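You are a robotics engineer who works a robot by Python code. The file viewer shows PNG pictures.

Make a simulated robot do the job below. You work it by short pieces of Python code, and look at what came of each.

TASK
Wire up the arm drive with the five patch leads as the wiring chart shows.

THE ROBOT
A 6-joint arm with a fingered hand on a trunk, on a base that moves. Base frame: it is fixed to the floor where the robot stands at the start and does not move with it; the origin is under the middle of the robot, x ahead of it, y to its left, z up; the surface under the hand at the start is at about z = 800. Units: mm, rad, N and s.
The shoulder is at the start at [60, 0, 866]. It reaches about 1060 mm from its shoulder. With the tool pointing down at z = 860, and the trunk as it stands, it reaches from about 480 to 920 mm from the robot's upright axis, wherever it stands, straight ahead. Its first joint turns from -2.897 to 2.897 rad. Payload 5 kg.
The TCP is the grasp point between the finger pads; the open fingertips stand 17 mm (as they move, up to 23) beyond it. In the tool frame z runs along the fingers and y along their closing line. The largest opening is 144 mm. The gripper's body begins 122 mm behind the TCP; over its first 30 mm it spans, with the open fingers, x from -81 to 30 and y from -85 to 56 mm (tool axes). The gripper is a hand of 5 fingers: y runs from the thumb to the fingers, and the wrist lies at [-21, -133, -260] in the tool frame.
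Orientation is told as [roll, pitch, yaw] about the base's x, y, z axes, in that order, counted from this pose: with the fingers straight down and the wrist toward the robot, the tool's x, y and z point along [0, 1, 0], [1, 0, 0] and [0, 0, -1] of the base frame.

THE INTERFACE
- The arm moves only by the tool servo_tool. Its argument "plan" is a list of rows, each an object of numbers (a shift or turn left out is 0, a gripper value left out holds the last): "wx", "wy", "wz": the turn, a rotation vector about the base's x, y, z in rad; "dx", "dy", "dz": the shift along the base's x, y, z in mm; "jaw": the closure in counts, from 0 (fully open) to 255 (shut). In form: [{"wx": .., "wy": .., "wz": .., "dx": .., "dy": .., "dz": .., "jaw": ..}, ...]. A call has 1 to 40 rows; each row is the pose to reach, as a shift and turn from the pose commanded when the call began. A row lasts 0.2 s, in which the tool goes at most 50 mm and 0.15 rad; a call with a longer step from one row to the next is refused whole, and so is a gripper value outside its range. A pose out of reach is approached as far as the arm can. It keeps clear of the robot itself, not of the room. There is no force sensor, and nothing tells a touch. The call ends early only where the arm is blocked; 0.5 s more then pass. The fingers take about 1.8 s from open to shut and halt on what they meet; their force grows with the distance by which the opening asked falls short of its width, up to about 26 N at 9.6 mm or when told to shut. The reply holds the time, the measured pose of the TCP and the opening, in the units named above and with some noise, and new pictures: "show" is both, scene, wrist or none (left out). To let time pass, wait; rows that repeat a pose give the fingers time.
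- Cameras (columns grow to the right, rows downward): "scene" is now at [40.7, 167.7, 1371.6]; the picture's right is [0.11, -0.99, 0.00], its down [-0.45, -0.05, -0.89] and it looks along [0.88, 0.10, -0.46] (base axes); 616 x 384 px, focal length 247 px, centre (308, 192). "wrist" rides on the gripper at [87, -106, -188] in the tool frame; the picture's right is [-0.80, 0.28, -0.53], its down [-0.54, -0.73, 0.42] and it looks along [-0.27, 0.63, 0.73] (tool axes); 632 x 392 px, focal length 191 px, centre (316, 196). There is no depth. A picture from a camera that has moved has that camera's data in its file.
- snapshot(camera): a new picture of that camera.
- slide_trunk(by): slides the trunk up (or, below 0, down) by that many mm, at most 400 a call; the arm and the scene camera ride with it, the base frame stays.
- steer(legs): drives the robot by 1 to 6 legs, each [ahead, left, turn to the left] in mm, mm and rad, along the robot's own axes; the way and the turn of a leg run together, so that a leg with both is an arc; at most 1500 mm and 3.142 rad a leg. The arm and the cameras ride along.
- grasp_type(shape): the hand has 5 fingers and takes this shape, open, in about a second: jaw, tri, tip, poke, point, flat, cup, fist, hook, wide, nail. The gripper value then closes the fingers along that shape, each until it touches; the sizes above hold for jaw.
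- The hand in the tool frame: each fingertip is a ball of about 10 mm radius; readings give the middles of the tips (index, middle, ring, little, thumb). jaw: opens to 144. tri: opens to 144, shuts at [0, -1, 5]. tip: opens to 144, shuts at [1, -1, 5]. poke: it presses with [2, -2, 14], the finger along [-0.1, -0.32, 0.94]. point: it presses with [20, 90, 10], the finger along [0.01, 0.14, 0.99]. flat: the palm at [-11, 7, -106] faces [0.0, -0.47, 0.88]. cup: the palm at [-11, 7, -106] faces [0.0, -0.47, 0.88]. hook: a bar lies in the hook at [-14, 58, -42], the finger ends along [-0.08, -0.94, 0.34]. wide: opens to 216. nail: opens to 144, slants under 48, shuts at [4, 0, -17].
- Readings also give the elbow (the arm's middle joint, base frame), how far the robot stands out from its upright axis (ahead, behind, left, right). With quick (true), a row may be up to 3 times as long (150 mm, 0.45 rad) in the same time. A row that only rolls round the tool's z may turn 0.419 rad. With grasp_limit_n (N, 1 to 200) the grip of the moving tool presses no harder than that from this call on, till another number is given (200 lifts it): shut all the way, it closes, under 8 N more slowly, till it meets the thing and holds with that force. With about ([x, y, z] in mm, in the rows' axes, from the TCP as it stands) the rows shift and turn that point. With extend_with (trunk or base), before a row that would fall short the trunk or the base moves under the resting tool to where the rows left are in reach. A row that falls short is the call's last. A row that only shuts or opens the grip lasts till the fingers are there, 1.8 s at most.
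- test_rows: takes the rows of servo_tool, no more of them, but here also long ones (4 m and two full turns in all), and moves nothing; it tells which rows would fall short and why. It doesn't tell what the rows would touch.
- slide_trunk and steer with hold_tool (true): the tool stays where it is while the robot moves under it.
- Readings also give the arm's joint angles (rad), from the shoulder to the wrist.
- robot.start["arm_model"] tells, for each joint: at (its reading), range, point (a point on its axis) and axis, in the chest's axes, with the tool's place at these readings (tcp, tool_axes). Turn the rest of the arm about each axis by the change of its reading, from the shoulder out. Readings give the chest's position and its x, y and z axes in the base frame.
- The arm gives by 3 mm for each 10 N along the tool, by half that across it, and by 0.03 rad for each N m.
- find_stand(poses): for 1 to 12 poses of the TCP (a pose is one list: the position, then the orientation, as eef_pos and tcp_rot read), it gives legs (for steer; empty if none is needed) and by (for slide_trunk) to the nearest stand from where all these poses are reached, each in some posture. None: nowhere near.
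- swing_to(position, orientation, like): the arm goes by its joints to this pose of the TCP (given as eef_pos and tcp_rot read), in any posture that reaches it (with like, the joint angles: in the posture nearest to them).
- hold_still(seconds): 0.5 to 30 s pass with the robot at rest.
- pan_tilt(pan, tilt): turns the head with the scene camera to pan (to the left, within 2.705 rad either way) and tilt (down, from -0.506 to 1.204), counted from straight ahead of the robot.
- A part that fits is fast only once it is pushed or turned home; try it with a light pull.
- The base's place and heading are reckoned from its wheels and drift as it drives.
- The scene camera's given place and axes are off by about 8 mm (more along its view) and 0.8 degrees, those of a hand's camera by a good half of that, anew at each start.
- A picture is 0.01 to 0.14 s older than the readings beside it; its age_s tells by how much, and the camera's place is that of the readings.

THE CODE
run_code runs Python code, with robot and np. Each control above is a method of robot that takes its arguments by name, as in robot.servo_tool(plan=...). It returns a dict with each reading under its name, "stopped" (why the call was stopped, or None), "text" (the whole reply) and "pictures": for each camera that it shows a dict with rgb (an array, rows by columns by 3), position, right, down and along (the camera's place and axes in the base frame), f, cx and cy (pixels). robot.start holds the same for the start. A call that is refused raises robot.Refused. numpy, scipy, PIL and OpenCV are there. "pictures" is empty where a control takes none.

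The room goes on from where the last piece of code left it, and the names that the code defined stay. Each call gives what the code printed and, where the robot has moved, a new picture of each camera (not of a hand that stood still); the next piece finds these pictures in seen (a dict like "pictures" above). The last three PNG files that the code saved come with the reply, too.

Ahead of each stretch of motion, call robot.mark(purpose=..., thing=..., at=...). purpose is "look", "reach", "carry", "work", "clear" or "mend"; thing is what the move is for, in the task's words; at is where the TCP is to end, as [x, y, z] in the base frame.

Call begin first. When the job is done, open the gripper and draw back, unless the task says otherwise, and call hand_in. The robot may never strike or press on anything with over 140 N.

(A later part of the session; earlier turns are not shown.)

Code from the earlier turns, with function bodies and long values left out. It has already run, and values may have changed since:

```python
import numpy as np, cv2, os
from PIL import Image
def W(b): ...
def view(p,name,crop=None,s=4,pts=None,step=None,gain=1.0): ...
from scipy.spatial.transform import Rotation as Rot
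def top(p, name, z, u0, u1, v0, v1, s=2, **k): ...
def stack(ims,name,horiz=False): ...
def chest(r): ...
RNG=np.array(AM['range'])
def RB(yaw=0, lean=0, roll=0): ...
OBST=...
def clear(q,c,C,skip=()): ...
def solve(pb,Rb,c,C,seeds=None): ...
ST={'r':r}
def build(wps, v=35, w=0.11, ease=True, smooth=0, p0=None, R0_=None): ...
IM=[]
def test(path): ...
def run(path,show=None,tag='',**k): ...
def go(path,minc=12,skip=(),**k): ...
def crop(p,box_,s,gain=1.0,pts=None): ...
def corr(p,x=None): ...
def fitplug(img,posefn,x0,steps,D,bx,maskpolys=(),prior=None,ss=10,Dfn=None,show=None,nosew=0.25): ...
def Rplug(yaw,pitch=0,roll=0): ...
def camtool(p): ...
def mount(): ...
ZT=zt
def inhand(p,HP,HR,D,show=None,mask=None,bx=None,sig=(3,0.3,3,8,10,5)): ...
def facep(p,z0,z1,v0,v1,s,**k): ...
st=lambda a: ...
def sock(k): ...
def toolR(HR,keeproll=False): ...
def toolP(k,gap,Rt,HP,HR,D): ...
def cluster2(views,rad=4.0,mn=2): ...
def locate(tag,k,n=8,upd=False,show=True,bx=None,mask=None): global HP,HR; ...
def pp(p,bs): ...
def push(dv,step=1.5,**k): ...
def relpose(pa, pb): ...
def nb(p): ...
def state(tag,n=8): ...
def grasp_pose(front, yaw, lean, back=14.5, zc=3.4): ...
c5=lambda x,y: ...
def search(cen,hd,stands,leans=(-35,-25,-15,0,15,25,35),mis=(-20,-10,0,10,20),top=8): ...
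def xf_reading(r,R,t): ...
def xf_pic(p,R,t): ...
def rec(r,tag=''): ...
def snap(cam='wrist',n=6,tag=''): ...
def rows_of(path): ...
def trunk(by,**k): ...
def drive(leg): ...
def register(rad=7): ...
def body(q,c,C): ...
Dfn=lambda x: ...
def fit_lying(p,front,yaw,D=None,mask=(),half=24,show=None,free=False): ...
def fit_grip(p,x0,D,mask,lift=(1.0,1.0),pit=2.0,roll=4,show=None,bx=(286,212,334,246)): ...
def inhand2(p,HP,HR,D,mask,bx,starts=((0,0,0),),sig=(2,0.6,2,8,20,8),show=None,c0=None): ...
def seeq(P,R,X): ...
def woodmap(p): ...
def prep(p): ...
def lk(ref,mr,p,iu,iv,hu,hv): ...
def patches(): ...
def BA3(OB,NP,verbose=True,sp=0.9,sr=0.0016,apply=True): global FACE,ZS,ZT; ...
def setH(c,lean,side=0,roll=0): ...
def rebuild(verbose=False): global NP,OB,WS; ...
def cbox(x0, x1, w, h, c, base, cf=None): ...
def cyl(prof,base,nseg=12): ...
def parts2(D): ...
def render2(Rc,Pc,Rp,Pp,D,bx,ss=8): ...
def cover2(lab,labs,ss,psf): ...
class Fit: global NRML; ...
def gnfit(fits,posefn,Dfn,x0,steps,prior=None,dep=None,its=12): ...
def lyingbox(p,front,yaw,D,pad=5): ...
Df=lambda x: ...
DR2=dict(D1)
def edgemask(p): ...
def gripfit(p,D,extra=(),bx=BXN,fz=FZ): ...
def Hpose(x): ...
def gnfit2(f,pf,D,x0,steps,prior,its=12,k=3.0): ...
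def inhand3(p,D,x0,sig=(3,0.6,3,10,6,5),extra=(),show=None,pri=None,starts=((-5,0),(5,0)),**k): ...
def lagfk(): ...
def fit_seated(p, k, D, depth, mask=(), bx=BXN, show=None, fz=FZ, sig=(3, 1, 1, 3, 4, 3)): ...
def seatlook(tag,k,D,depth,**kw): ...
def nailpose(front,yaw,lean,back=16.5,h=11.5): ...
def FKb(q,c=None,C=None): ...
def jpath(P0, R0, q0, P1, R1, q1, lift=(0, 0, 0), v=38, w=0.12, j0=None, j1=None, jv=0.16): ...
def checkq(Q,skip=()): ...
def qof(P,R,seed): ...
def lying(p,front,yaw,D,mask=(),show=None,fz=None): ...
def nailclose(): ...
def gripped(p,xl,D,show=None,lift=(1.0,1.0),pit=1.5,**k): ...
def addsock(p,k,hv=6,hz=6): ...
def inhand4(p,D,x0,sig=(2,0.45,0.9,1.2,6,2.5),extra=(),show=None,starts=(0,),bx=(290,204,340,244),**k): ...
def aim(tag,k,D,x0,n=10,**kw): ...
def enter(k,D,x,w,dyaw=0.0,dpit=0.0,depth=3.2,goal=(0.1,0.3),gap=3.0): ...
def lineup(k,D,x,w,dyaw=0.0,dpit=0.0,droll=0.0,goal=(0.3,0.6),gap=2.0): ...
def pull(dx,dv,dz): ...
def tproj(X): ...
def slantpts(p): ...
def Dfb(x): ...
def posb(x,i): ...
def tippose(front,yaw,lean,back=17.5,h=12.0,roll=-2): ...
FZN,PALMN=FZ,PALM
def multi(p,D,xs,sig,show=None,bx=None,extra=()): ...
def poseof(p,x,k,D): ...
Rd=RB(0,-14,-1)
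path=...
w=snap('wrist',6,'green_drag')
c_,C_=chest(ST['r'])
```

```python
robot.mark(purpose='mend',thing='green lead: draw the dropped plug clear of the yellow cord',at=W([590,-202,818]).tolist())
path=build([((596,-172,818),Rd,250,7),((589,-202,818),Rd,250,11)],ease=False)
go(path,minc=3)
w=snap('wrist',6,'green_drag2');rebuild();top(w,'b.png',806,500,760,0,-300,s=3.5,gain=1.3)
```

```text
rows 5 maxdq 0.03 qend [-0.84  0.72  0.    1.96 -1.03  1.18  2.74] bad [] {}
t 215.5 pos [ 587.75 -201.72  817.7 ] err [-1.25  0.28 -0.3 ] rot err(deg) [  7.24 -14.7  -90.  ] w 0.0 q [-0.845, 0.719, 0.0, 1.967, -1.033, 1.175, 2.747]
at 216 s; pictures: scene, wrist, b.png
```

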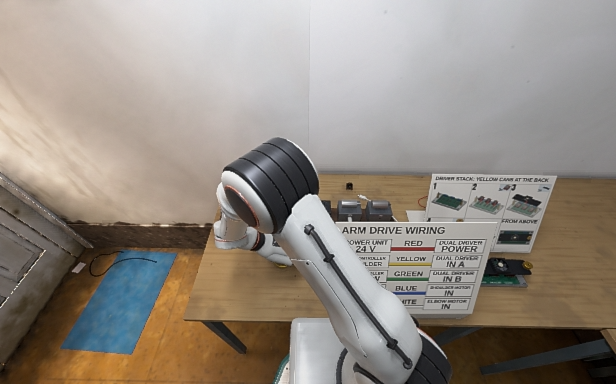

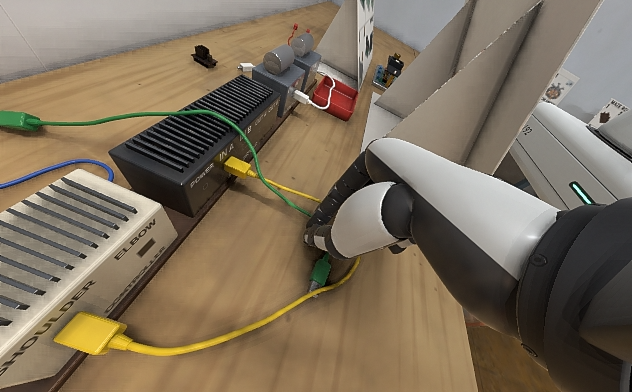

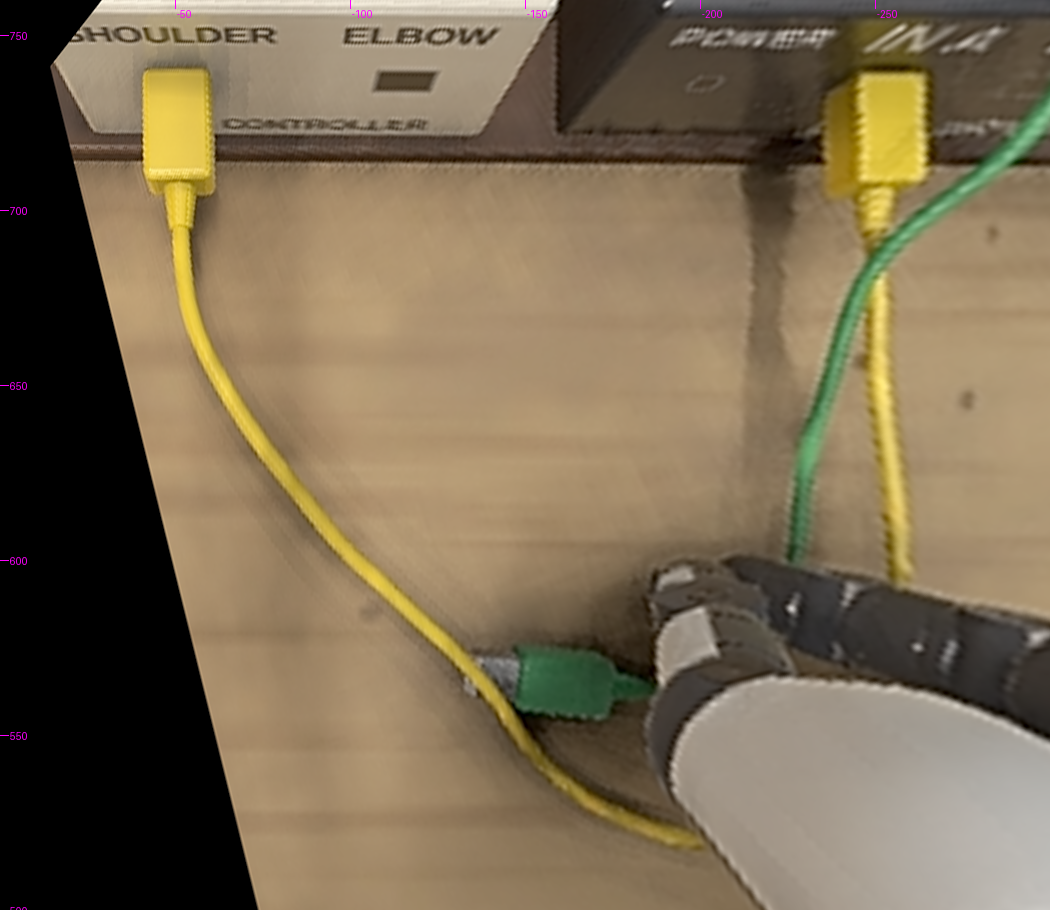

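```python
view(w,'a.png',(285,235,370,310),14,gain=1.7)
q=corr(w);sh=[]
mk=[[(300,292),(318,287),(338,277),(345,283),(322,294),(300,300)]]
f=Fit(w['rgb'],(302,246,340,300),mk+[[(300,240),(300,252),(326,252),(332,258),(345,262),(345,240)]],1.0,8,(0.35,0.2))
for rl in (0,90,30,-30):
    hz=(DR2['H']*abs(np.cos(np.radians(rl)))+DR2['W']*abs(np.sin(np.radians(rl))))/2
    pf=lambda x:(q['Rb'],q['Pb'],Rplug(x[2],x[3],x[4]),np.array([x[0],x[1],ZT+hz]));x0=np.array([565,-148,87,0,rl],float)
    x,Cv,_=gnfit2(f,pf,DR2,x0,[.3,.3,1,1,2],(x0,[6,6,10,3,8]),its=12);print(x,f.rob);sh.append(f.show(pf(x),DR2,7))
stack([Image.fromarray(np.hstack([np.array(a),np.array(b)])) for a,b in (sh[:2],sh[2:])],'b.png')
```

```text
[ 565.88 -147.05   84.43   -4.74   -3.3 ] 1.1209063008835973
[ 565.88 -147.32   82.58   -8.1    84.39] 1.1006056392940389
[ 564.89 -146.63   83.48   -6.56   26.04] 1.1800808318597082
[ 565.88 -147.49   86.15   -6.14  -41.58] 1.1664536559581666
at 216 s; pictures: a.png, b.png
```

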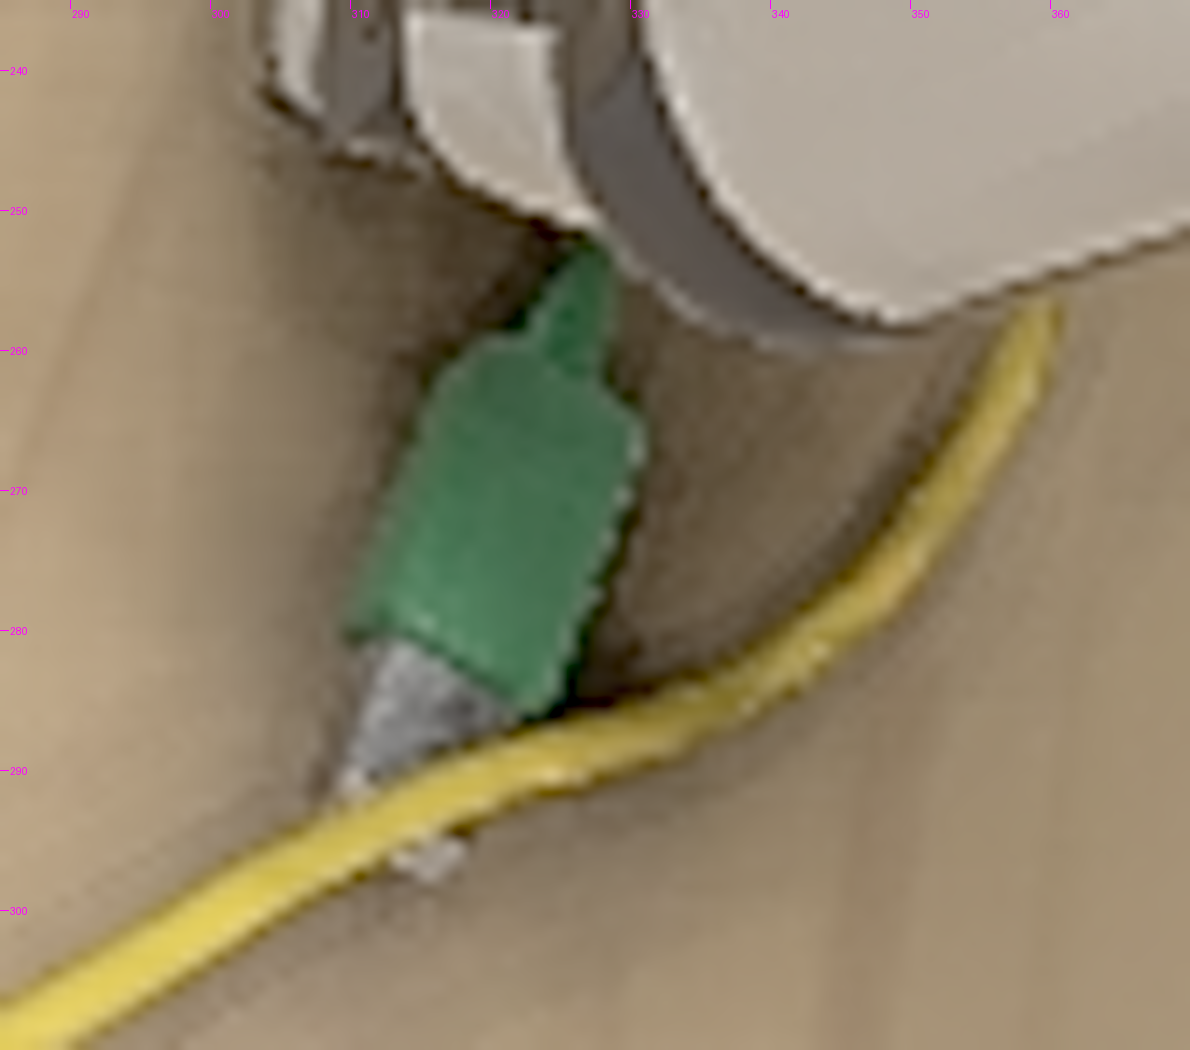

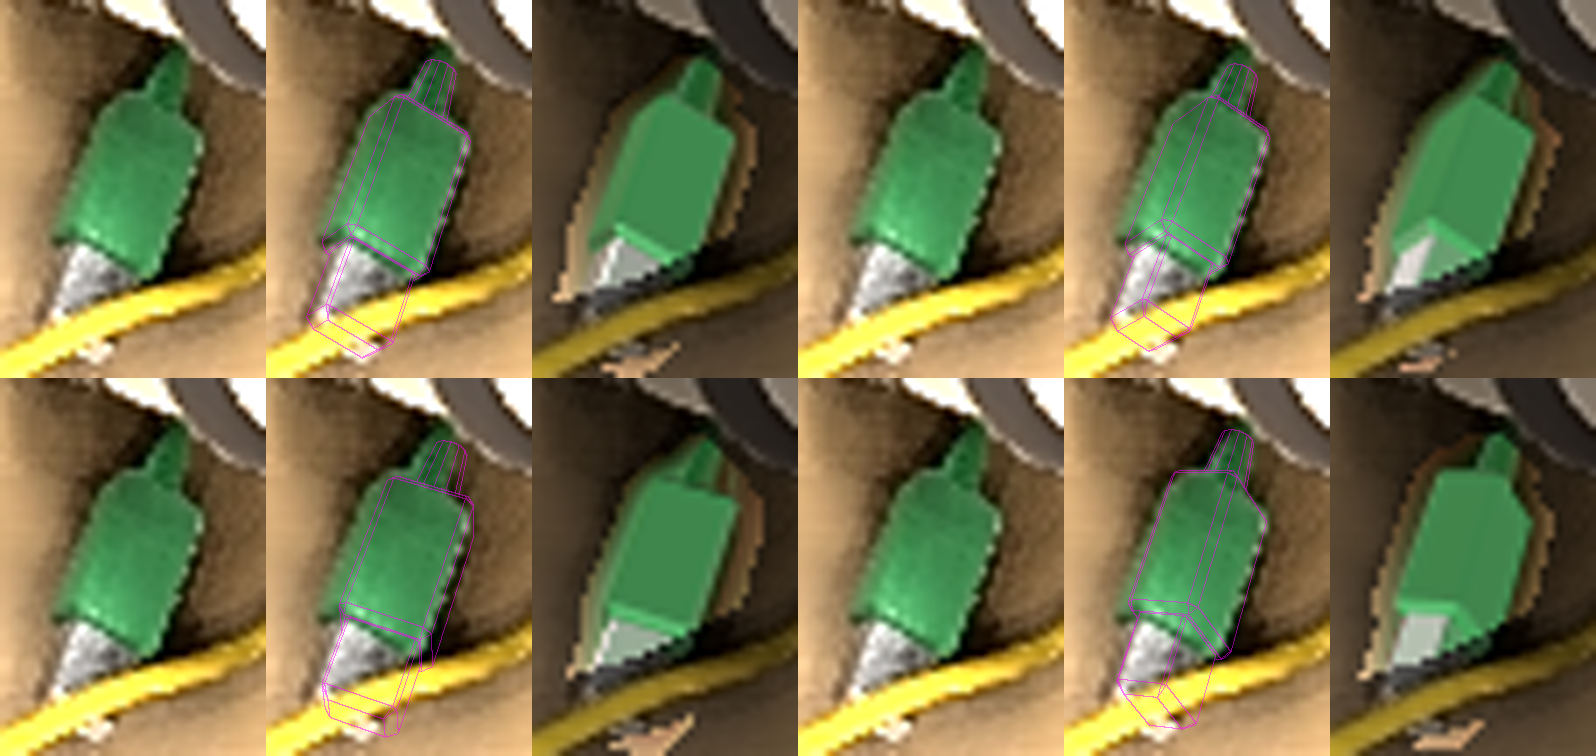

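```python
G1=np.array([565.9,-147.0,84.4]);Pg,Rg=nailpose(G1,G1[2],-16,back=18,h=11.3);Ph=Pg+[0,0,48]
up=build([(ST['p']+[4,4,8],Rd,250,9),(ST['p']+[4,10,34],Rd,240,22)],ease=False)
qa=qof(up[-1][0],Rd,ST['r']['joint angles']);qb=qof(Ph,Rg,[-0.67,0.61,0,2.41,0.75,-0.69,0.52])
rows,Q=jpath(up[-1][0],Rd,qa,Ph,Rg,qb,lift=(0,0,25),j0=240,j1=0);checkq(Q);print(Q[::2]);print(test(up+rows))
print([np.round(a[0]).tolist() for a in rows])
```

```text
17 rows; out of range False {'chart': (23, 'wrist', 10)}
[[-0.8   0.6   0.    1.99 -0.94  1.16  2.55]
 [-0.69  0.49  0.    2.07 -0.75  0.96  2.31]
 [-0.58  0.41  0.    2.16 -0.54  0.73  2.03]
 [-0.49  0.35  0.    2.26 -0.3   0.47  1.73]
 [-0.45  0.33  0.    2.36 -0.06  0.2   1.41]
 [-0.46  0.33  0.    2.44  0.16 -0.04  1.12]
 [-0.5   0.35  0.    2.49  0.36 -0.25  0.87]
 [-0.57  0.38  0.    2.52  0.53 -0.44  0.65]
 [-0.65  0.42  0.    2.53  0.69 -0.61  0.45]]
every row is in reach
fingertips at the last pose, as now bent (base frame): [[519.0, 291.0, 836.0], [535.0, 255.0, 917.0], [549.0, 233.0, 920.0], [559.0, 217.0, 922.0], [509.0, 280.0, 837.0]]
[[592.0, -191.0, 856.0], [590.0, -189.0, 860.0], [589.0, -188.0, 864.0], [587.0, -186.0, 867.0], [585.0, -184.0, 869.0], [583.0, -182.0, 871.0], [581.0, -180.0, 872.0], [579.0, -178.0, 872.0], [577.0, -176.0, 871.0], [575.0, -174.0, 869.0], [574.0, -172.0, 866.0], [572.0, -171.0, 863.0], [570.0, -169.0, 859.0], [569.0, -168.0, 855.0], [568.0, -166.0, 851.0], [566.0, -165.0, 846.0], [565.0, -164.0, 842.0]]
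at 216 s; pictures: scene, wrist
```

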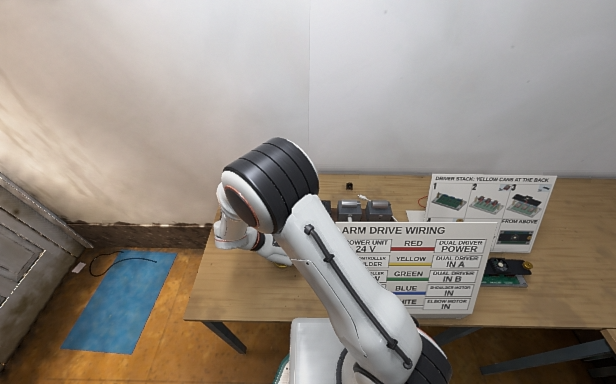

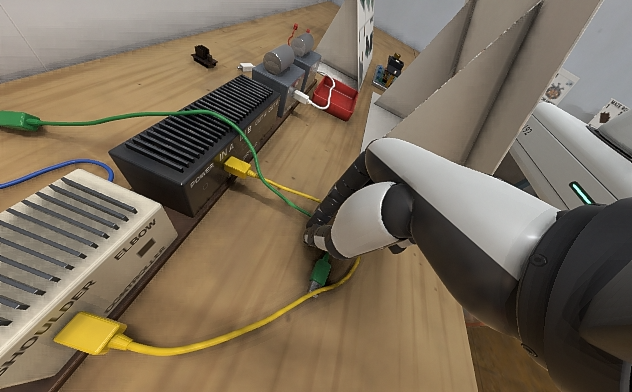

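```python
rows,Q=jpath(up[-1][0],Rd,qa,Ph,Rg,qb,lift=(5,32,18),j0=240,j1=0);checkq(Q);t=test(up+rows);print(t[:30])
robot.mark(purpose='reach',thing='green lead, dropped plug',at=W(Pg).tolist())
if t.startswith('every'):
    run(up+rows)
    r=rec(robot.grasp_type(shape='nail'));ST['r']=r;ST['jaw']=0;PALM=PALMN;FZ=FZN
    w=snap('wrist',8,'greenA_hover2');rebuild();tp,tR=camtool(w);print('BA-cmd',tp-ST['p'],Rot.from_matrix(tR@ST['R'].T).as_rotvec(degrees=True))
    top(w,'b.png',806,480,700,-60,-280,s=4.5,gain=1.3)
```

```text
17 rows; out of range False {'dev': (67, 'hand', 9), 'chart': (42, 'wrist', 11)}
every row is in reach
fingerti
t 220.1 pos [ 563.33 -163.91  841.2 ] err [-1.75 -0.14 -0.47] rot err(deg) [ 14.01   8.76 -90.11] w 126.1 q [-0.661, 0.417, 0.0, 2.534, 0.705, -0.613, 0.445]
BA-cmd [-0.66 -0.71 -0.43] [-0.06  0.04  0.09]
at 221 s; pictures: scene, wrist, b.png
```

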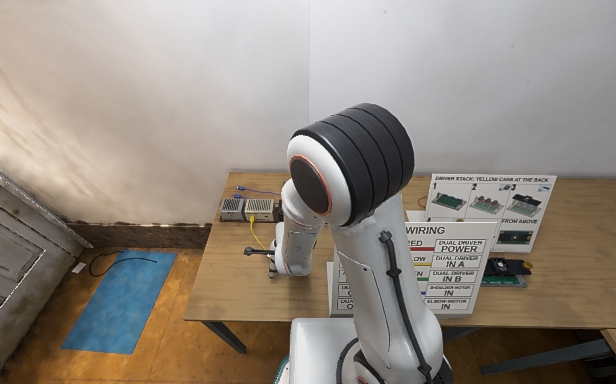

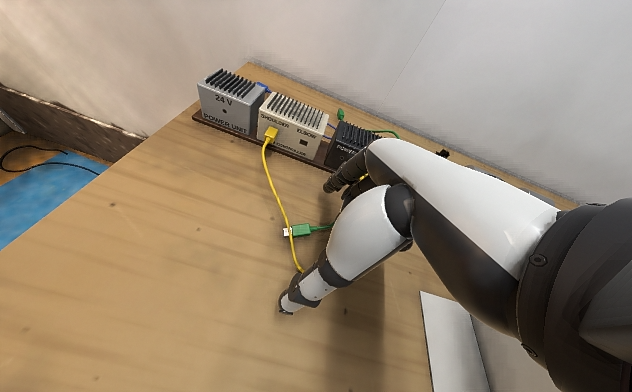

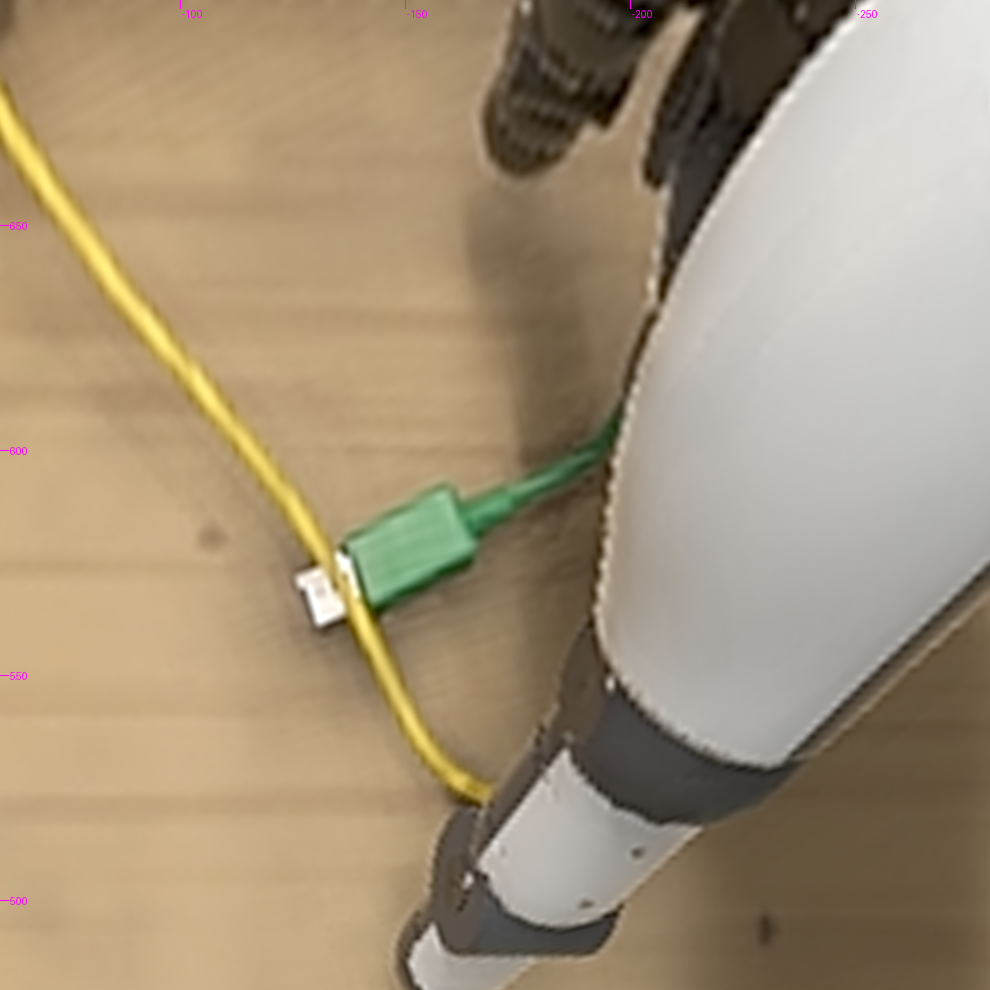

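```python
q=corr(w);view(w,'a.png',(272,212,332,250),20,gain=1.2)
mk=[[(285,218),(290,218),(295.5,245),(290,245)]]
f=Fit(w['rgb'],(277,218,326,244),mk,1.0,8,(0.35,0.2));sh=[]
def tilted(x,D):
    R=Rplug(x[2],x[3],x[4]);c=np.array([[a,b*(D['W']/2-.4),d*(D['H']/2-.4)] for a in(-1,-D['L']+1) for b in(-1,1) for d in(-1,1)])@R.T
    return R,np.array([x[0],x[1],ZT+0.4-c[:,2].min()])
pf=lambda x:(q['Rb'],q['Pb'],*tilted(x,DR2))
for rl in (0,-15,-30):
    x0=np.array([569,-139,117,0,rl],float)
    x,Cv,_=gnfit2(f,pf,DR2,x0,[.3,.3,1,1,2],(x0,[6,6,10,4,10]),its=12);print(x,f.rob);sh.append(f.show(pf(x),DR2,11))
stack(sh,'b.png')
print([ (k,np.round(sock(k),2)) for k in('pw','cE')]);addsock(w,'cE',9,8);addsock(w,'pw');rebuild();print([ (k,np.round(sock(k),2)) for k in('pw','cE')])
```

```text
[ 569.47 -138.68  114.75    6.03   -8.22] 0.9813090325355714
[ 569.6  -139.13  117.71   -0.97  -11.62] 0.9937959025681454
[ 570.71 -139.3   116.02    2.37  -26.  ] 1.271754349175153
[('pw', array([720.06,  28.45, 841.44])), ('cE', array([ 719.2 , -109.79,  841.44]))]
cE [0.   0.06 0.09]
pw [0.   0.04 0.08]
[('pw', array([720.04,  28.46, 841.48])), ('cE', array([ 719.18, -109.76,  841.48]))]
at 221 s; pictures: a.png, b.png
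```

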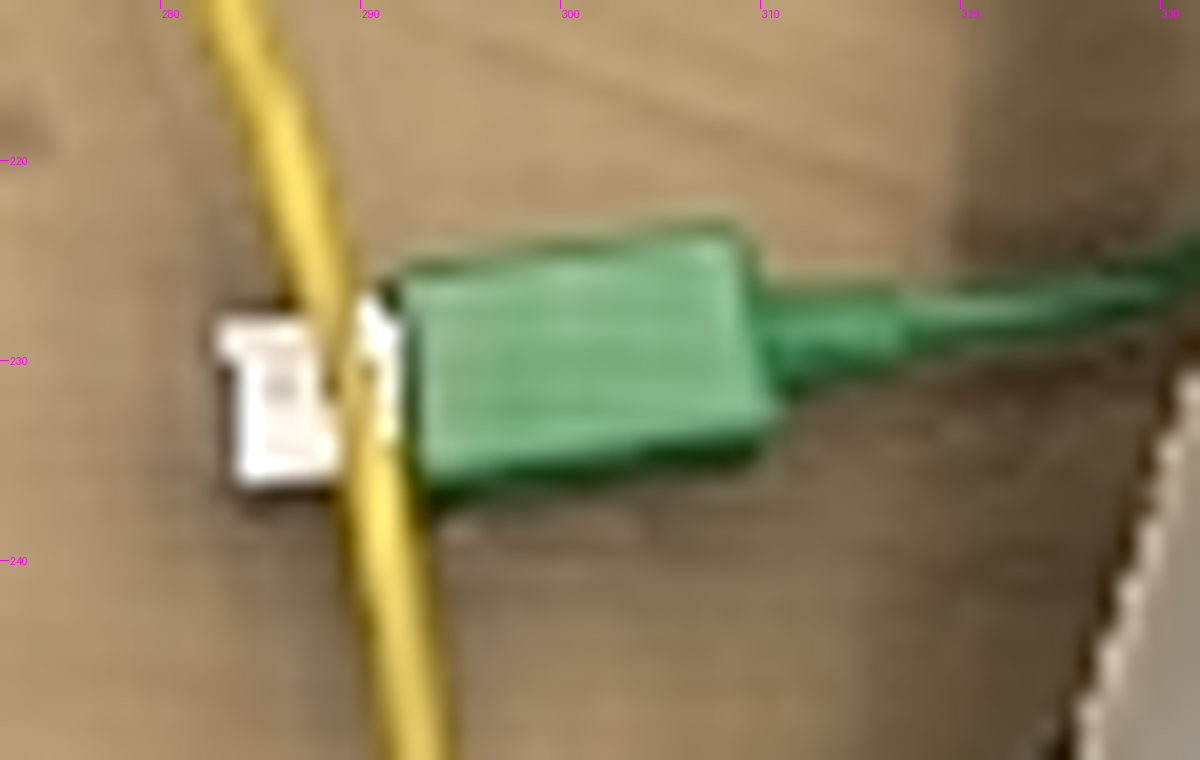

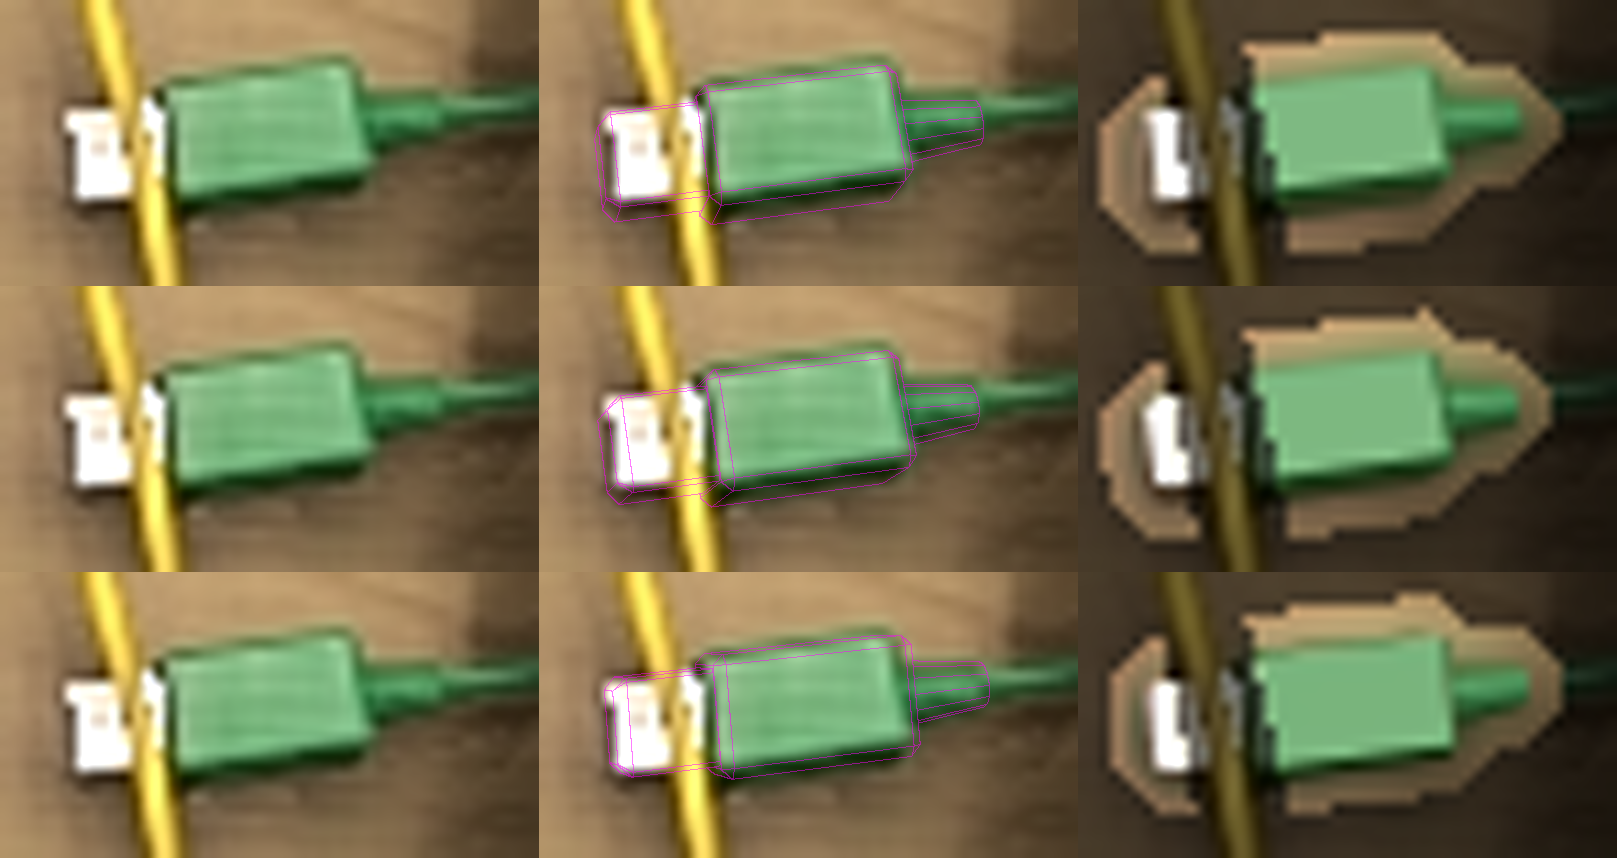

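```python
G1=np.array([569.5,-138.9,116.0]);Pg,Rg=nailpose(G1,G1[2],-16,back=17.5,h=11.3);Pc_=Pg-[-0.6,-0.7,0.0]-[0,0,1.8]
path=build([(Pc_+[0,0,36],RB(104,-16),110),(Pc_+[0,0,24],Rg,196),(Pc_+[0,0,12],Rg,204,9),(Pc_+[0,0,3],Rg,204,6),(Pc_,Rg,204,3)],w=0.11,ease=False)
go(path,minc=8)
w0=w;w=snap('wrist',8,'greenA_down2');rebuild();tp,tR=camtool(w);ft=np.array(ST['r']['fingertips']);print('BA-cmd',tp-ST['p'],Rot.from_matrix(tR@ST['R'].T).as_rotvec(degrees=True),ft[[0,4]])
hd=Rplug(G1[2]);print('index',hd.T@(tp+tR@ft[0]-np.r_[G1[:2],ZT]),'thumb',hd.T@(tp+tR@ft[4]-np.r_[G1[:2],ZT]))
view(w,'a.png',(280,190,360,260),15,gain=1.3,pts=pp(w,[np.r_[G1[:2],ZT+12.9]]))
```

```text
rows 11 maxdq 0.18 qend [-0.39  0.63  0.    2.37 -0.32 -0.66  0.72] bad [] {'chart': (2, 'wrist', 6), 'dev': (60, 'hand', 8)}
NOT RUN every row is in reach
fingertips at the last pose, as now bent (base frame): [[542.0, 378.0, 788.0], [544.0, 285.0, 852.0], [566.0, 273.0, 857.0], [583.0, 265.0, 861.0], [489.0, 222.0, 788.0]]
BA-cmd [-0.69 -0.75 -0.43] [-0.06  0.05  0.07] [[ -0.4  80.8   3.9]
 [  0.5 -83.8   3.4]]
index [-62.45 -53.41  37.64] thumb [24.24 86.51 38.48]
at 224 s; pictures: scene, wrist, a.png
```

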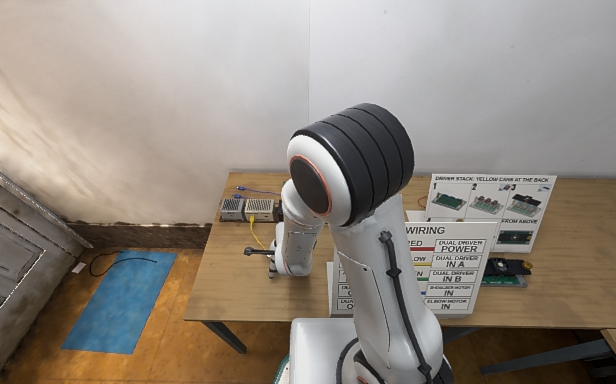

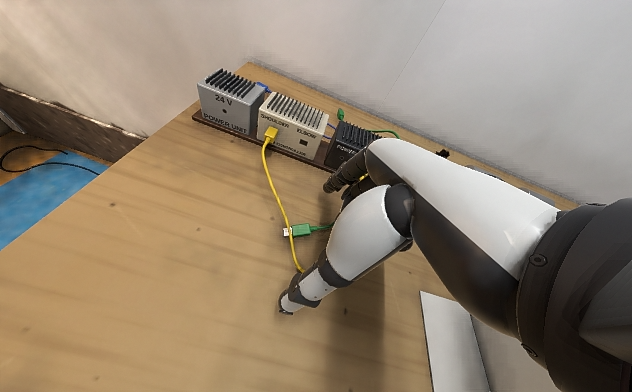

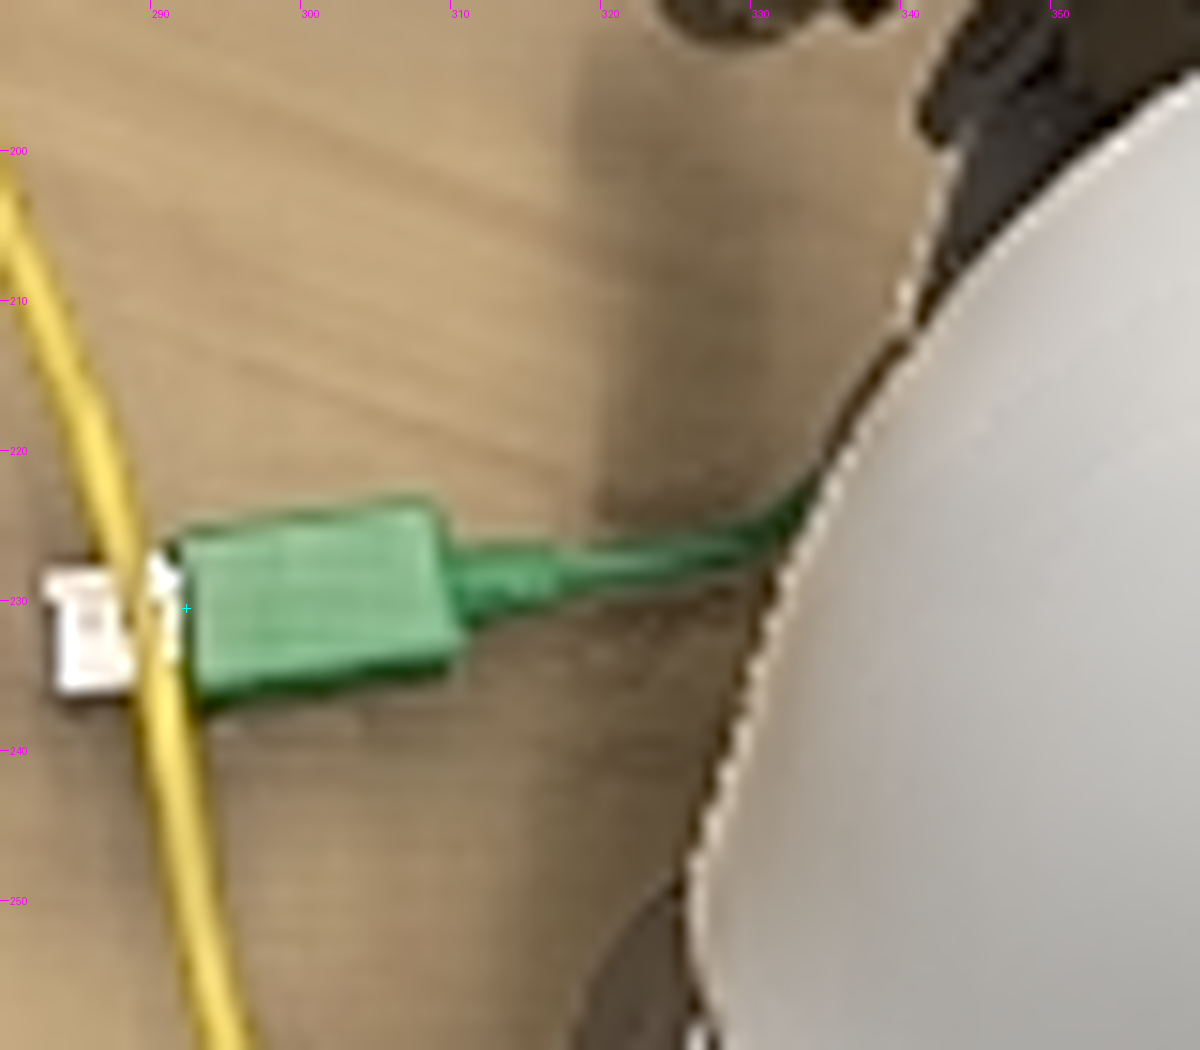

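```python
IM.pop();rebuild();w=w0
for yw,ln in ((116,-10),(116,-6),(110,-10),(110,-12),(106,-12),(106,-14)):
    P_,R_=nailpose(G1,yw,ln,back=17.5,h=11.3);qq=qof(P_,R_,[-0.39,0.63,0,2.37,-0.32,-0.66,0.72]);print(yw,ln,qq,clear(qq,*chest(ST['r']))[:2],clear(qof(P_+[0,0,25],R_,qq),*chest(ST['r']))[:2])
print(OBST['chart'])
s=snap('scene',4);view(s,'a.png',(220,170,400,330),6)
```

```text
116 -10 [-0.46  0.6   0.    2.38 -0.12 -0.59  0.51] [(22, 'chart', 'wrist'), (64, 'dev', 'hand')] [(20, 'chart', 'wrist'), (69, 'dev', 'hand')]
116 -6 [-0.51  0.58  0.    2.39  0.05 -0.56  0.34] [(35, 'chart', 'wrist'), (67, 'dev', 'hand')] [(35, 'chart', 'wrist'), (73, 'dev', 'hand')]
110 -10 [-0.51  0.59  0.    2.41  0.08 -0.6   0.46] [(30, 'chart', 'wrist'), (71, 'dev', 'hand')] [(30, 'chart', 'wrist'), (73, 'dev', 'hand')]
110 -12 [-0.48  0.6   0.    2.41  0.   -0.62  0.54] [(22, 'chart', 'wrist'), (70, 'dev', 'hand')] [(22, 'chart', 'wrist'), (73, 'dev', 'hand')]
106 -12 [-0.51  0.59  0.    2.42  0.13 -0.63  0.51] [(29, 'chart', 'wrist'), (71, 'dev', 'hand')] [(29, 'chart', 'wrist'), (73, 'dev', 'hand')]
106 -14 [-0.49  0.6   0.    2.42  0.06 -0.66  0.58] [(21, 'chart', 'wrist'), (70, 'dev', 'hand')] [(21, 'chart', 'wrist'), (72, 'dev', 'hand')]
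(array([ 434.72, -557.  ,  990.98]), array([  2.  , 212.  , 148.86]), array([[ 0.86,  0.  ,  0.51],
       [ 0.  ,  1.  ,  0.  ],
       [-0.51,  0.  ,  0.86]]))
at 226 s; pictures: a.png
```

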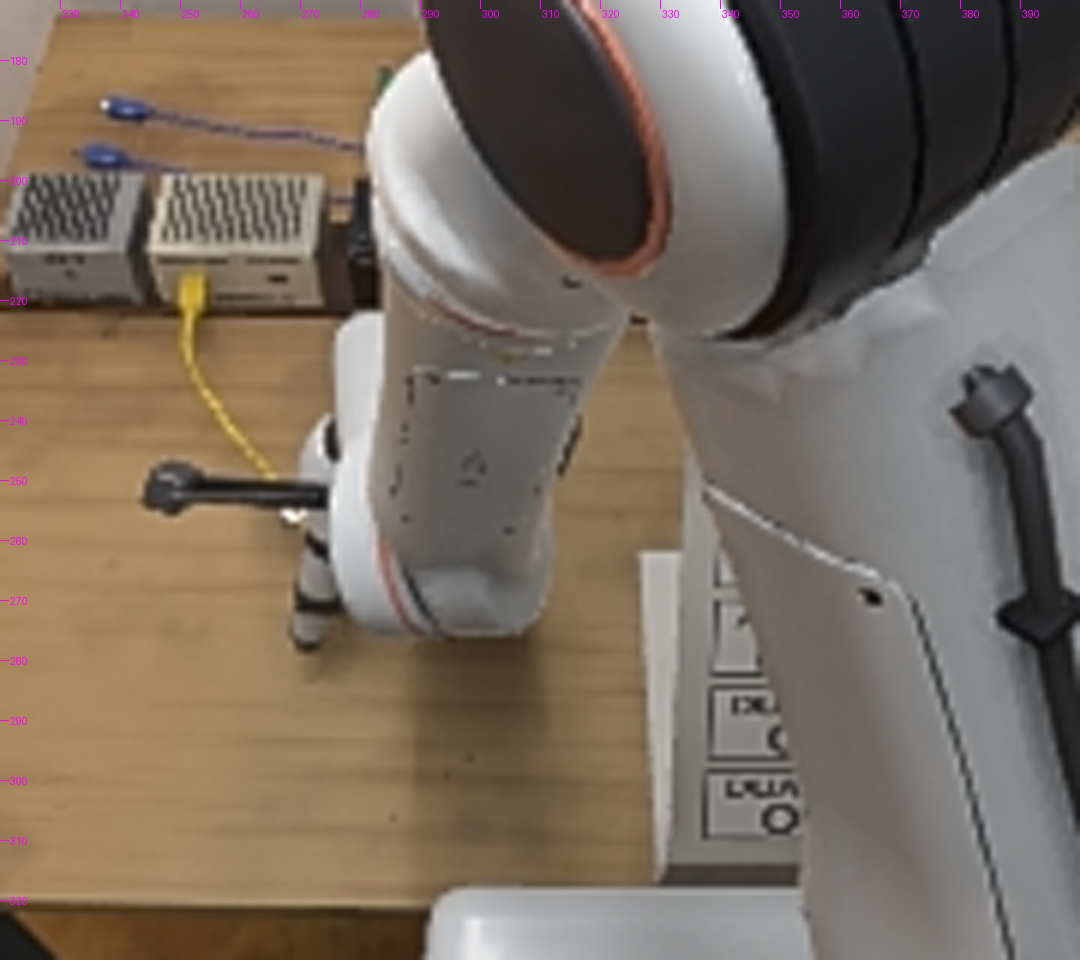

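```python
Pg,_=nailpose(G1,G1[2],-11,back=17.5,h=11.3);Rg=RB(113,-11);Pc_=Pg-[-0.6,-0.7,0.0]-[0,0,1.8]
path=build([(Pc_+[0,0,36],RB(102,-12.5),110),(Pc_+[0,0,24],Rg,196),(Pc_+[0,0,12],Rg,204,9),(Pc_+[0,0,3],Rg,204,6),(Pc_,Rg,204,3)],w=0.11,ease=False)
if go(path,minc=15):
    w=snap('wrist',8,'greenA_down2');rebuild();tp,tR=camtool(w);ft=np.array(ST['r']['fingertips']);print('BA-cmd',tp-ST['p'],Rot.from_matrix(tR@ST['R'].T).as_rotvec(degrees=True),ft[[0,4]])
    hd=Rplug(G1[2]);print('index',hd.T@(tp+tR@ft[0]-np.r_[G1[:2],ZT]),'thumb',hd.T@(tp+tR@ft[4]-np.r_[G1[:2],ZT]))
    view(w,'a.png',(280,190,360,260),15,gain=1.3,pts=pp(w,[np.r_[G1[:2],ZT+12.9]]))
```

```text
rows 11 maxdq 0.12 qend [-0.47  0.6   0.    2.39 -0.06 -0.61  0.52] bad [] {'chart': (22, 'wrist', 6), 'dev': (65, 'hand', 10)}
t 230.5 pos [ 577.25 -153.08  792.3 ] err [-1.36  0.76  0.47] rot err(deg) [ 11.4    7.41 -90.6 ] w 27.7 q [-0.478, 0.599, 0.0, 2.395, -0.044, -0.613, 0.518]
BA-cmd [-0.08  0.08  0.64] [ 0.15 -0.12 -0.25] [[  3.9  20.5 -16.7]
 [  3.  -23.8 -19.3]]
index [-17.87 -22.06   9.94] thumb [-16.74  22.25  12.19]
at 231 s; pictures: scene, wrist, a.png
```

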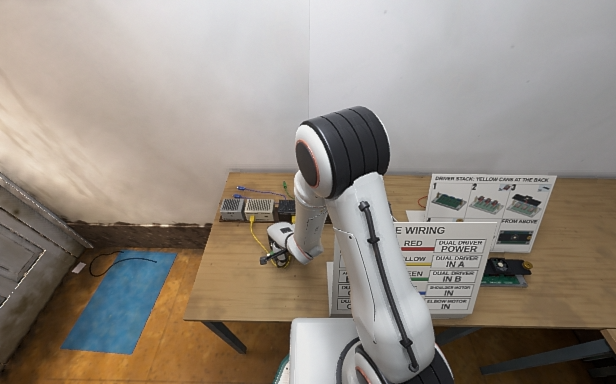

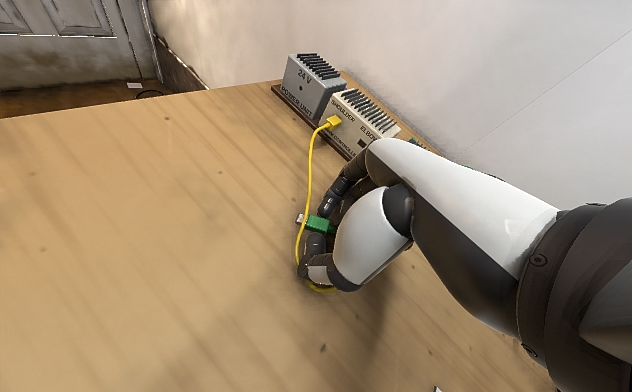

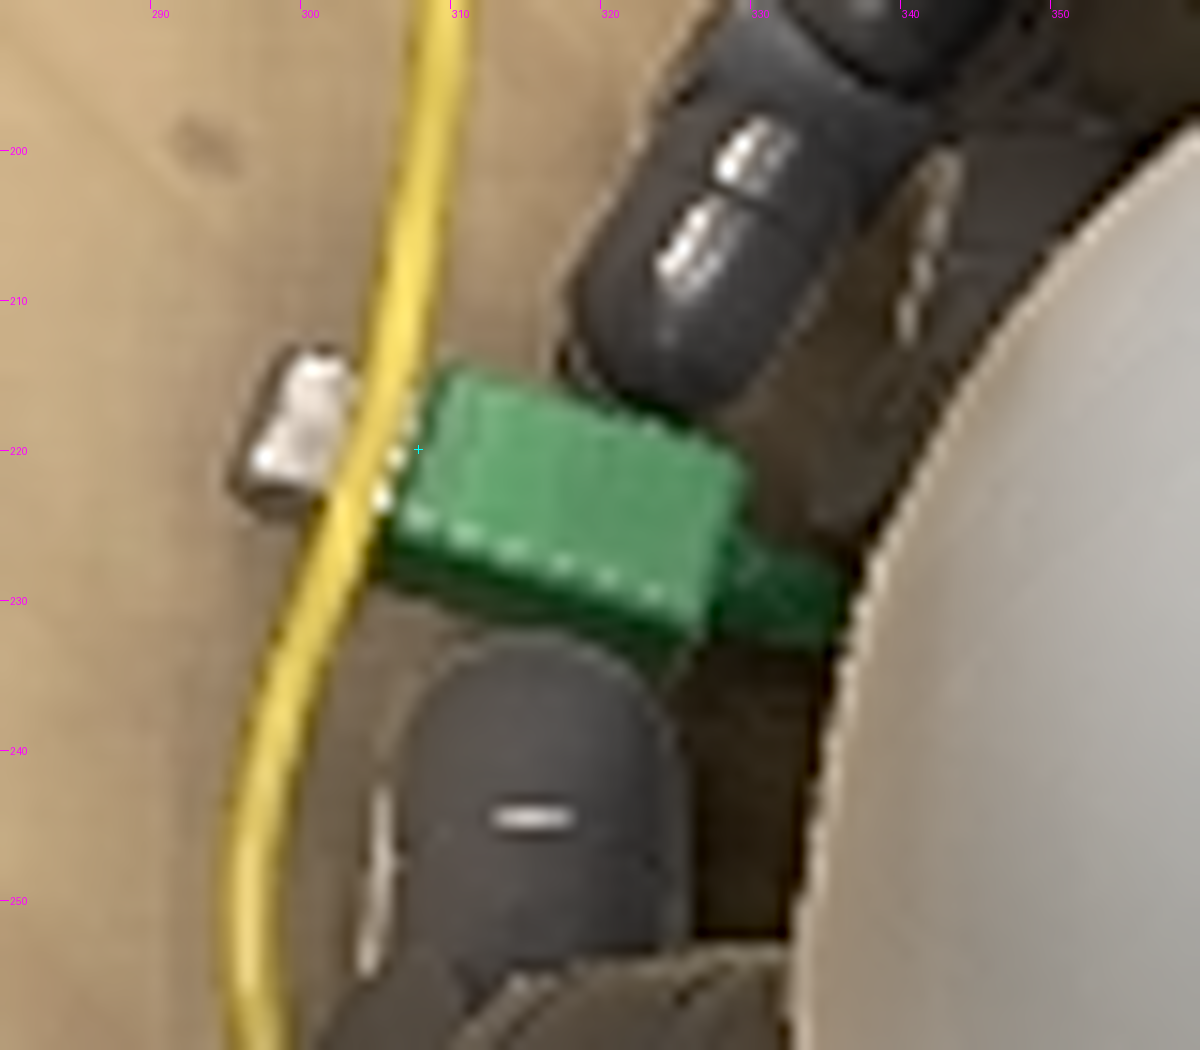

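```python
f1=Fit(w0['rgb'],(277,218,326,244),mk,1.0,8,(0.35,0.2))
mk2=[[(305,205),(310.5,205),(307,220),(303,234),(298,234),(302,220)]]
f2=gripfit(w,DR2,mk2,(290,206,340,244),[[(316,200),(316.5,215),(321,218),(327,219),(336,210),(336,200)],[(304,250),(306,236),(311,231.5),(318,231),(324,235),(328,244),(328,250)]])
qs=[corr(w0),corr(w)]
pfn=lambda x,i:(qs[i]['Rb'],qs[i]['Pb'],Rplug(x[3],x[4],x[5]),x[:3]);x0=np.array([569.5,-138.9,807,116,2,-8.])
xl,Cv=gnfit([f1,f2],pfn,lambda x:DR2,x0,[.25,.25,.25,1,1,2],(x0,[3,3,0.8,5,5,8]),its=15);print(xl,np.sqrt(np.diag(Cv)),f1.rob,f2.rob)
sh=[f1.show(pfn(xl,0),DR2,11),f2.show(pfn(xl,1),DR2,11)]
nailclose()
w1=w;w=snap('wrist',10,'greenA_grip2');rebuild()
sh.append(crop(w,(290,206,340,244),11,1.3));stack(sh,'a.png')
```

```text
[ 570.3  -138.69  806.56  114.77    9.75  -10.18] [0.12 0.05 0.2  0.3  0.51 0.47] 0.9177608133115843 1.0978691051567089
t 231.2 pos [ 577.04 -152.3   794.  ] err [-1.58  1.54  1.67] rot err(deg) [ 11.46   7.38 -90.59] w 18.9 q [-0.478, 0.597, 0.0, 2.396, -0.042, -0.613, 0.518]
t 232.2 pos [ 577.04 -153.01  792.1 ] err [-1.58  0.83 -0.23] rot err(deg) [ 11.46   7.38 -90.59] w 11.7 q [-0.478, 0.599, 0.0, 2.396, -0.042, -0.614, 0.518]
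at 232 s; pictures: scene, wrist, a.png
```

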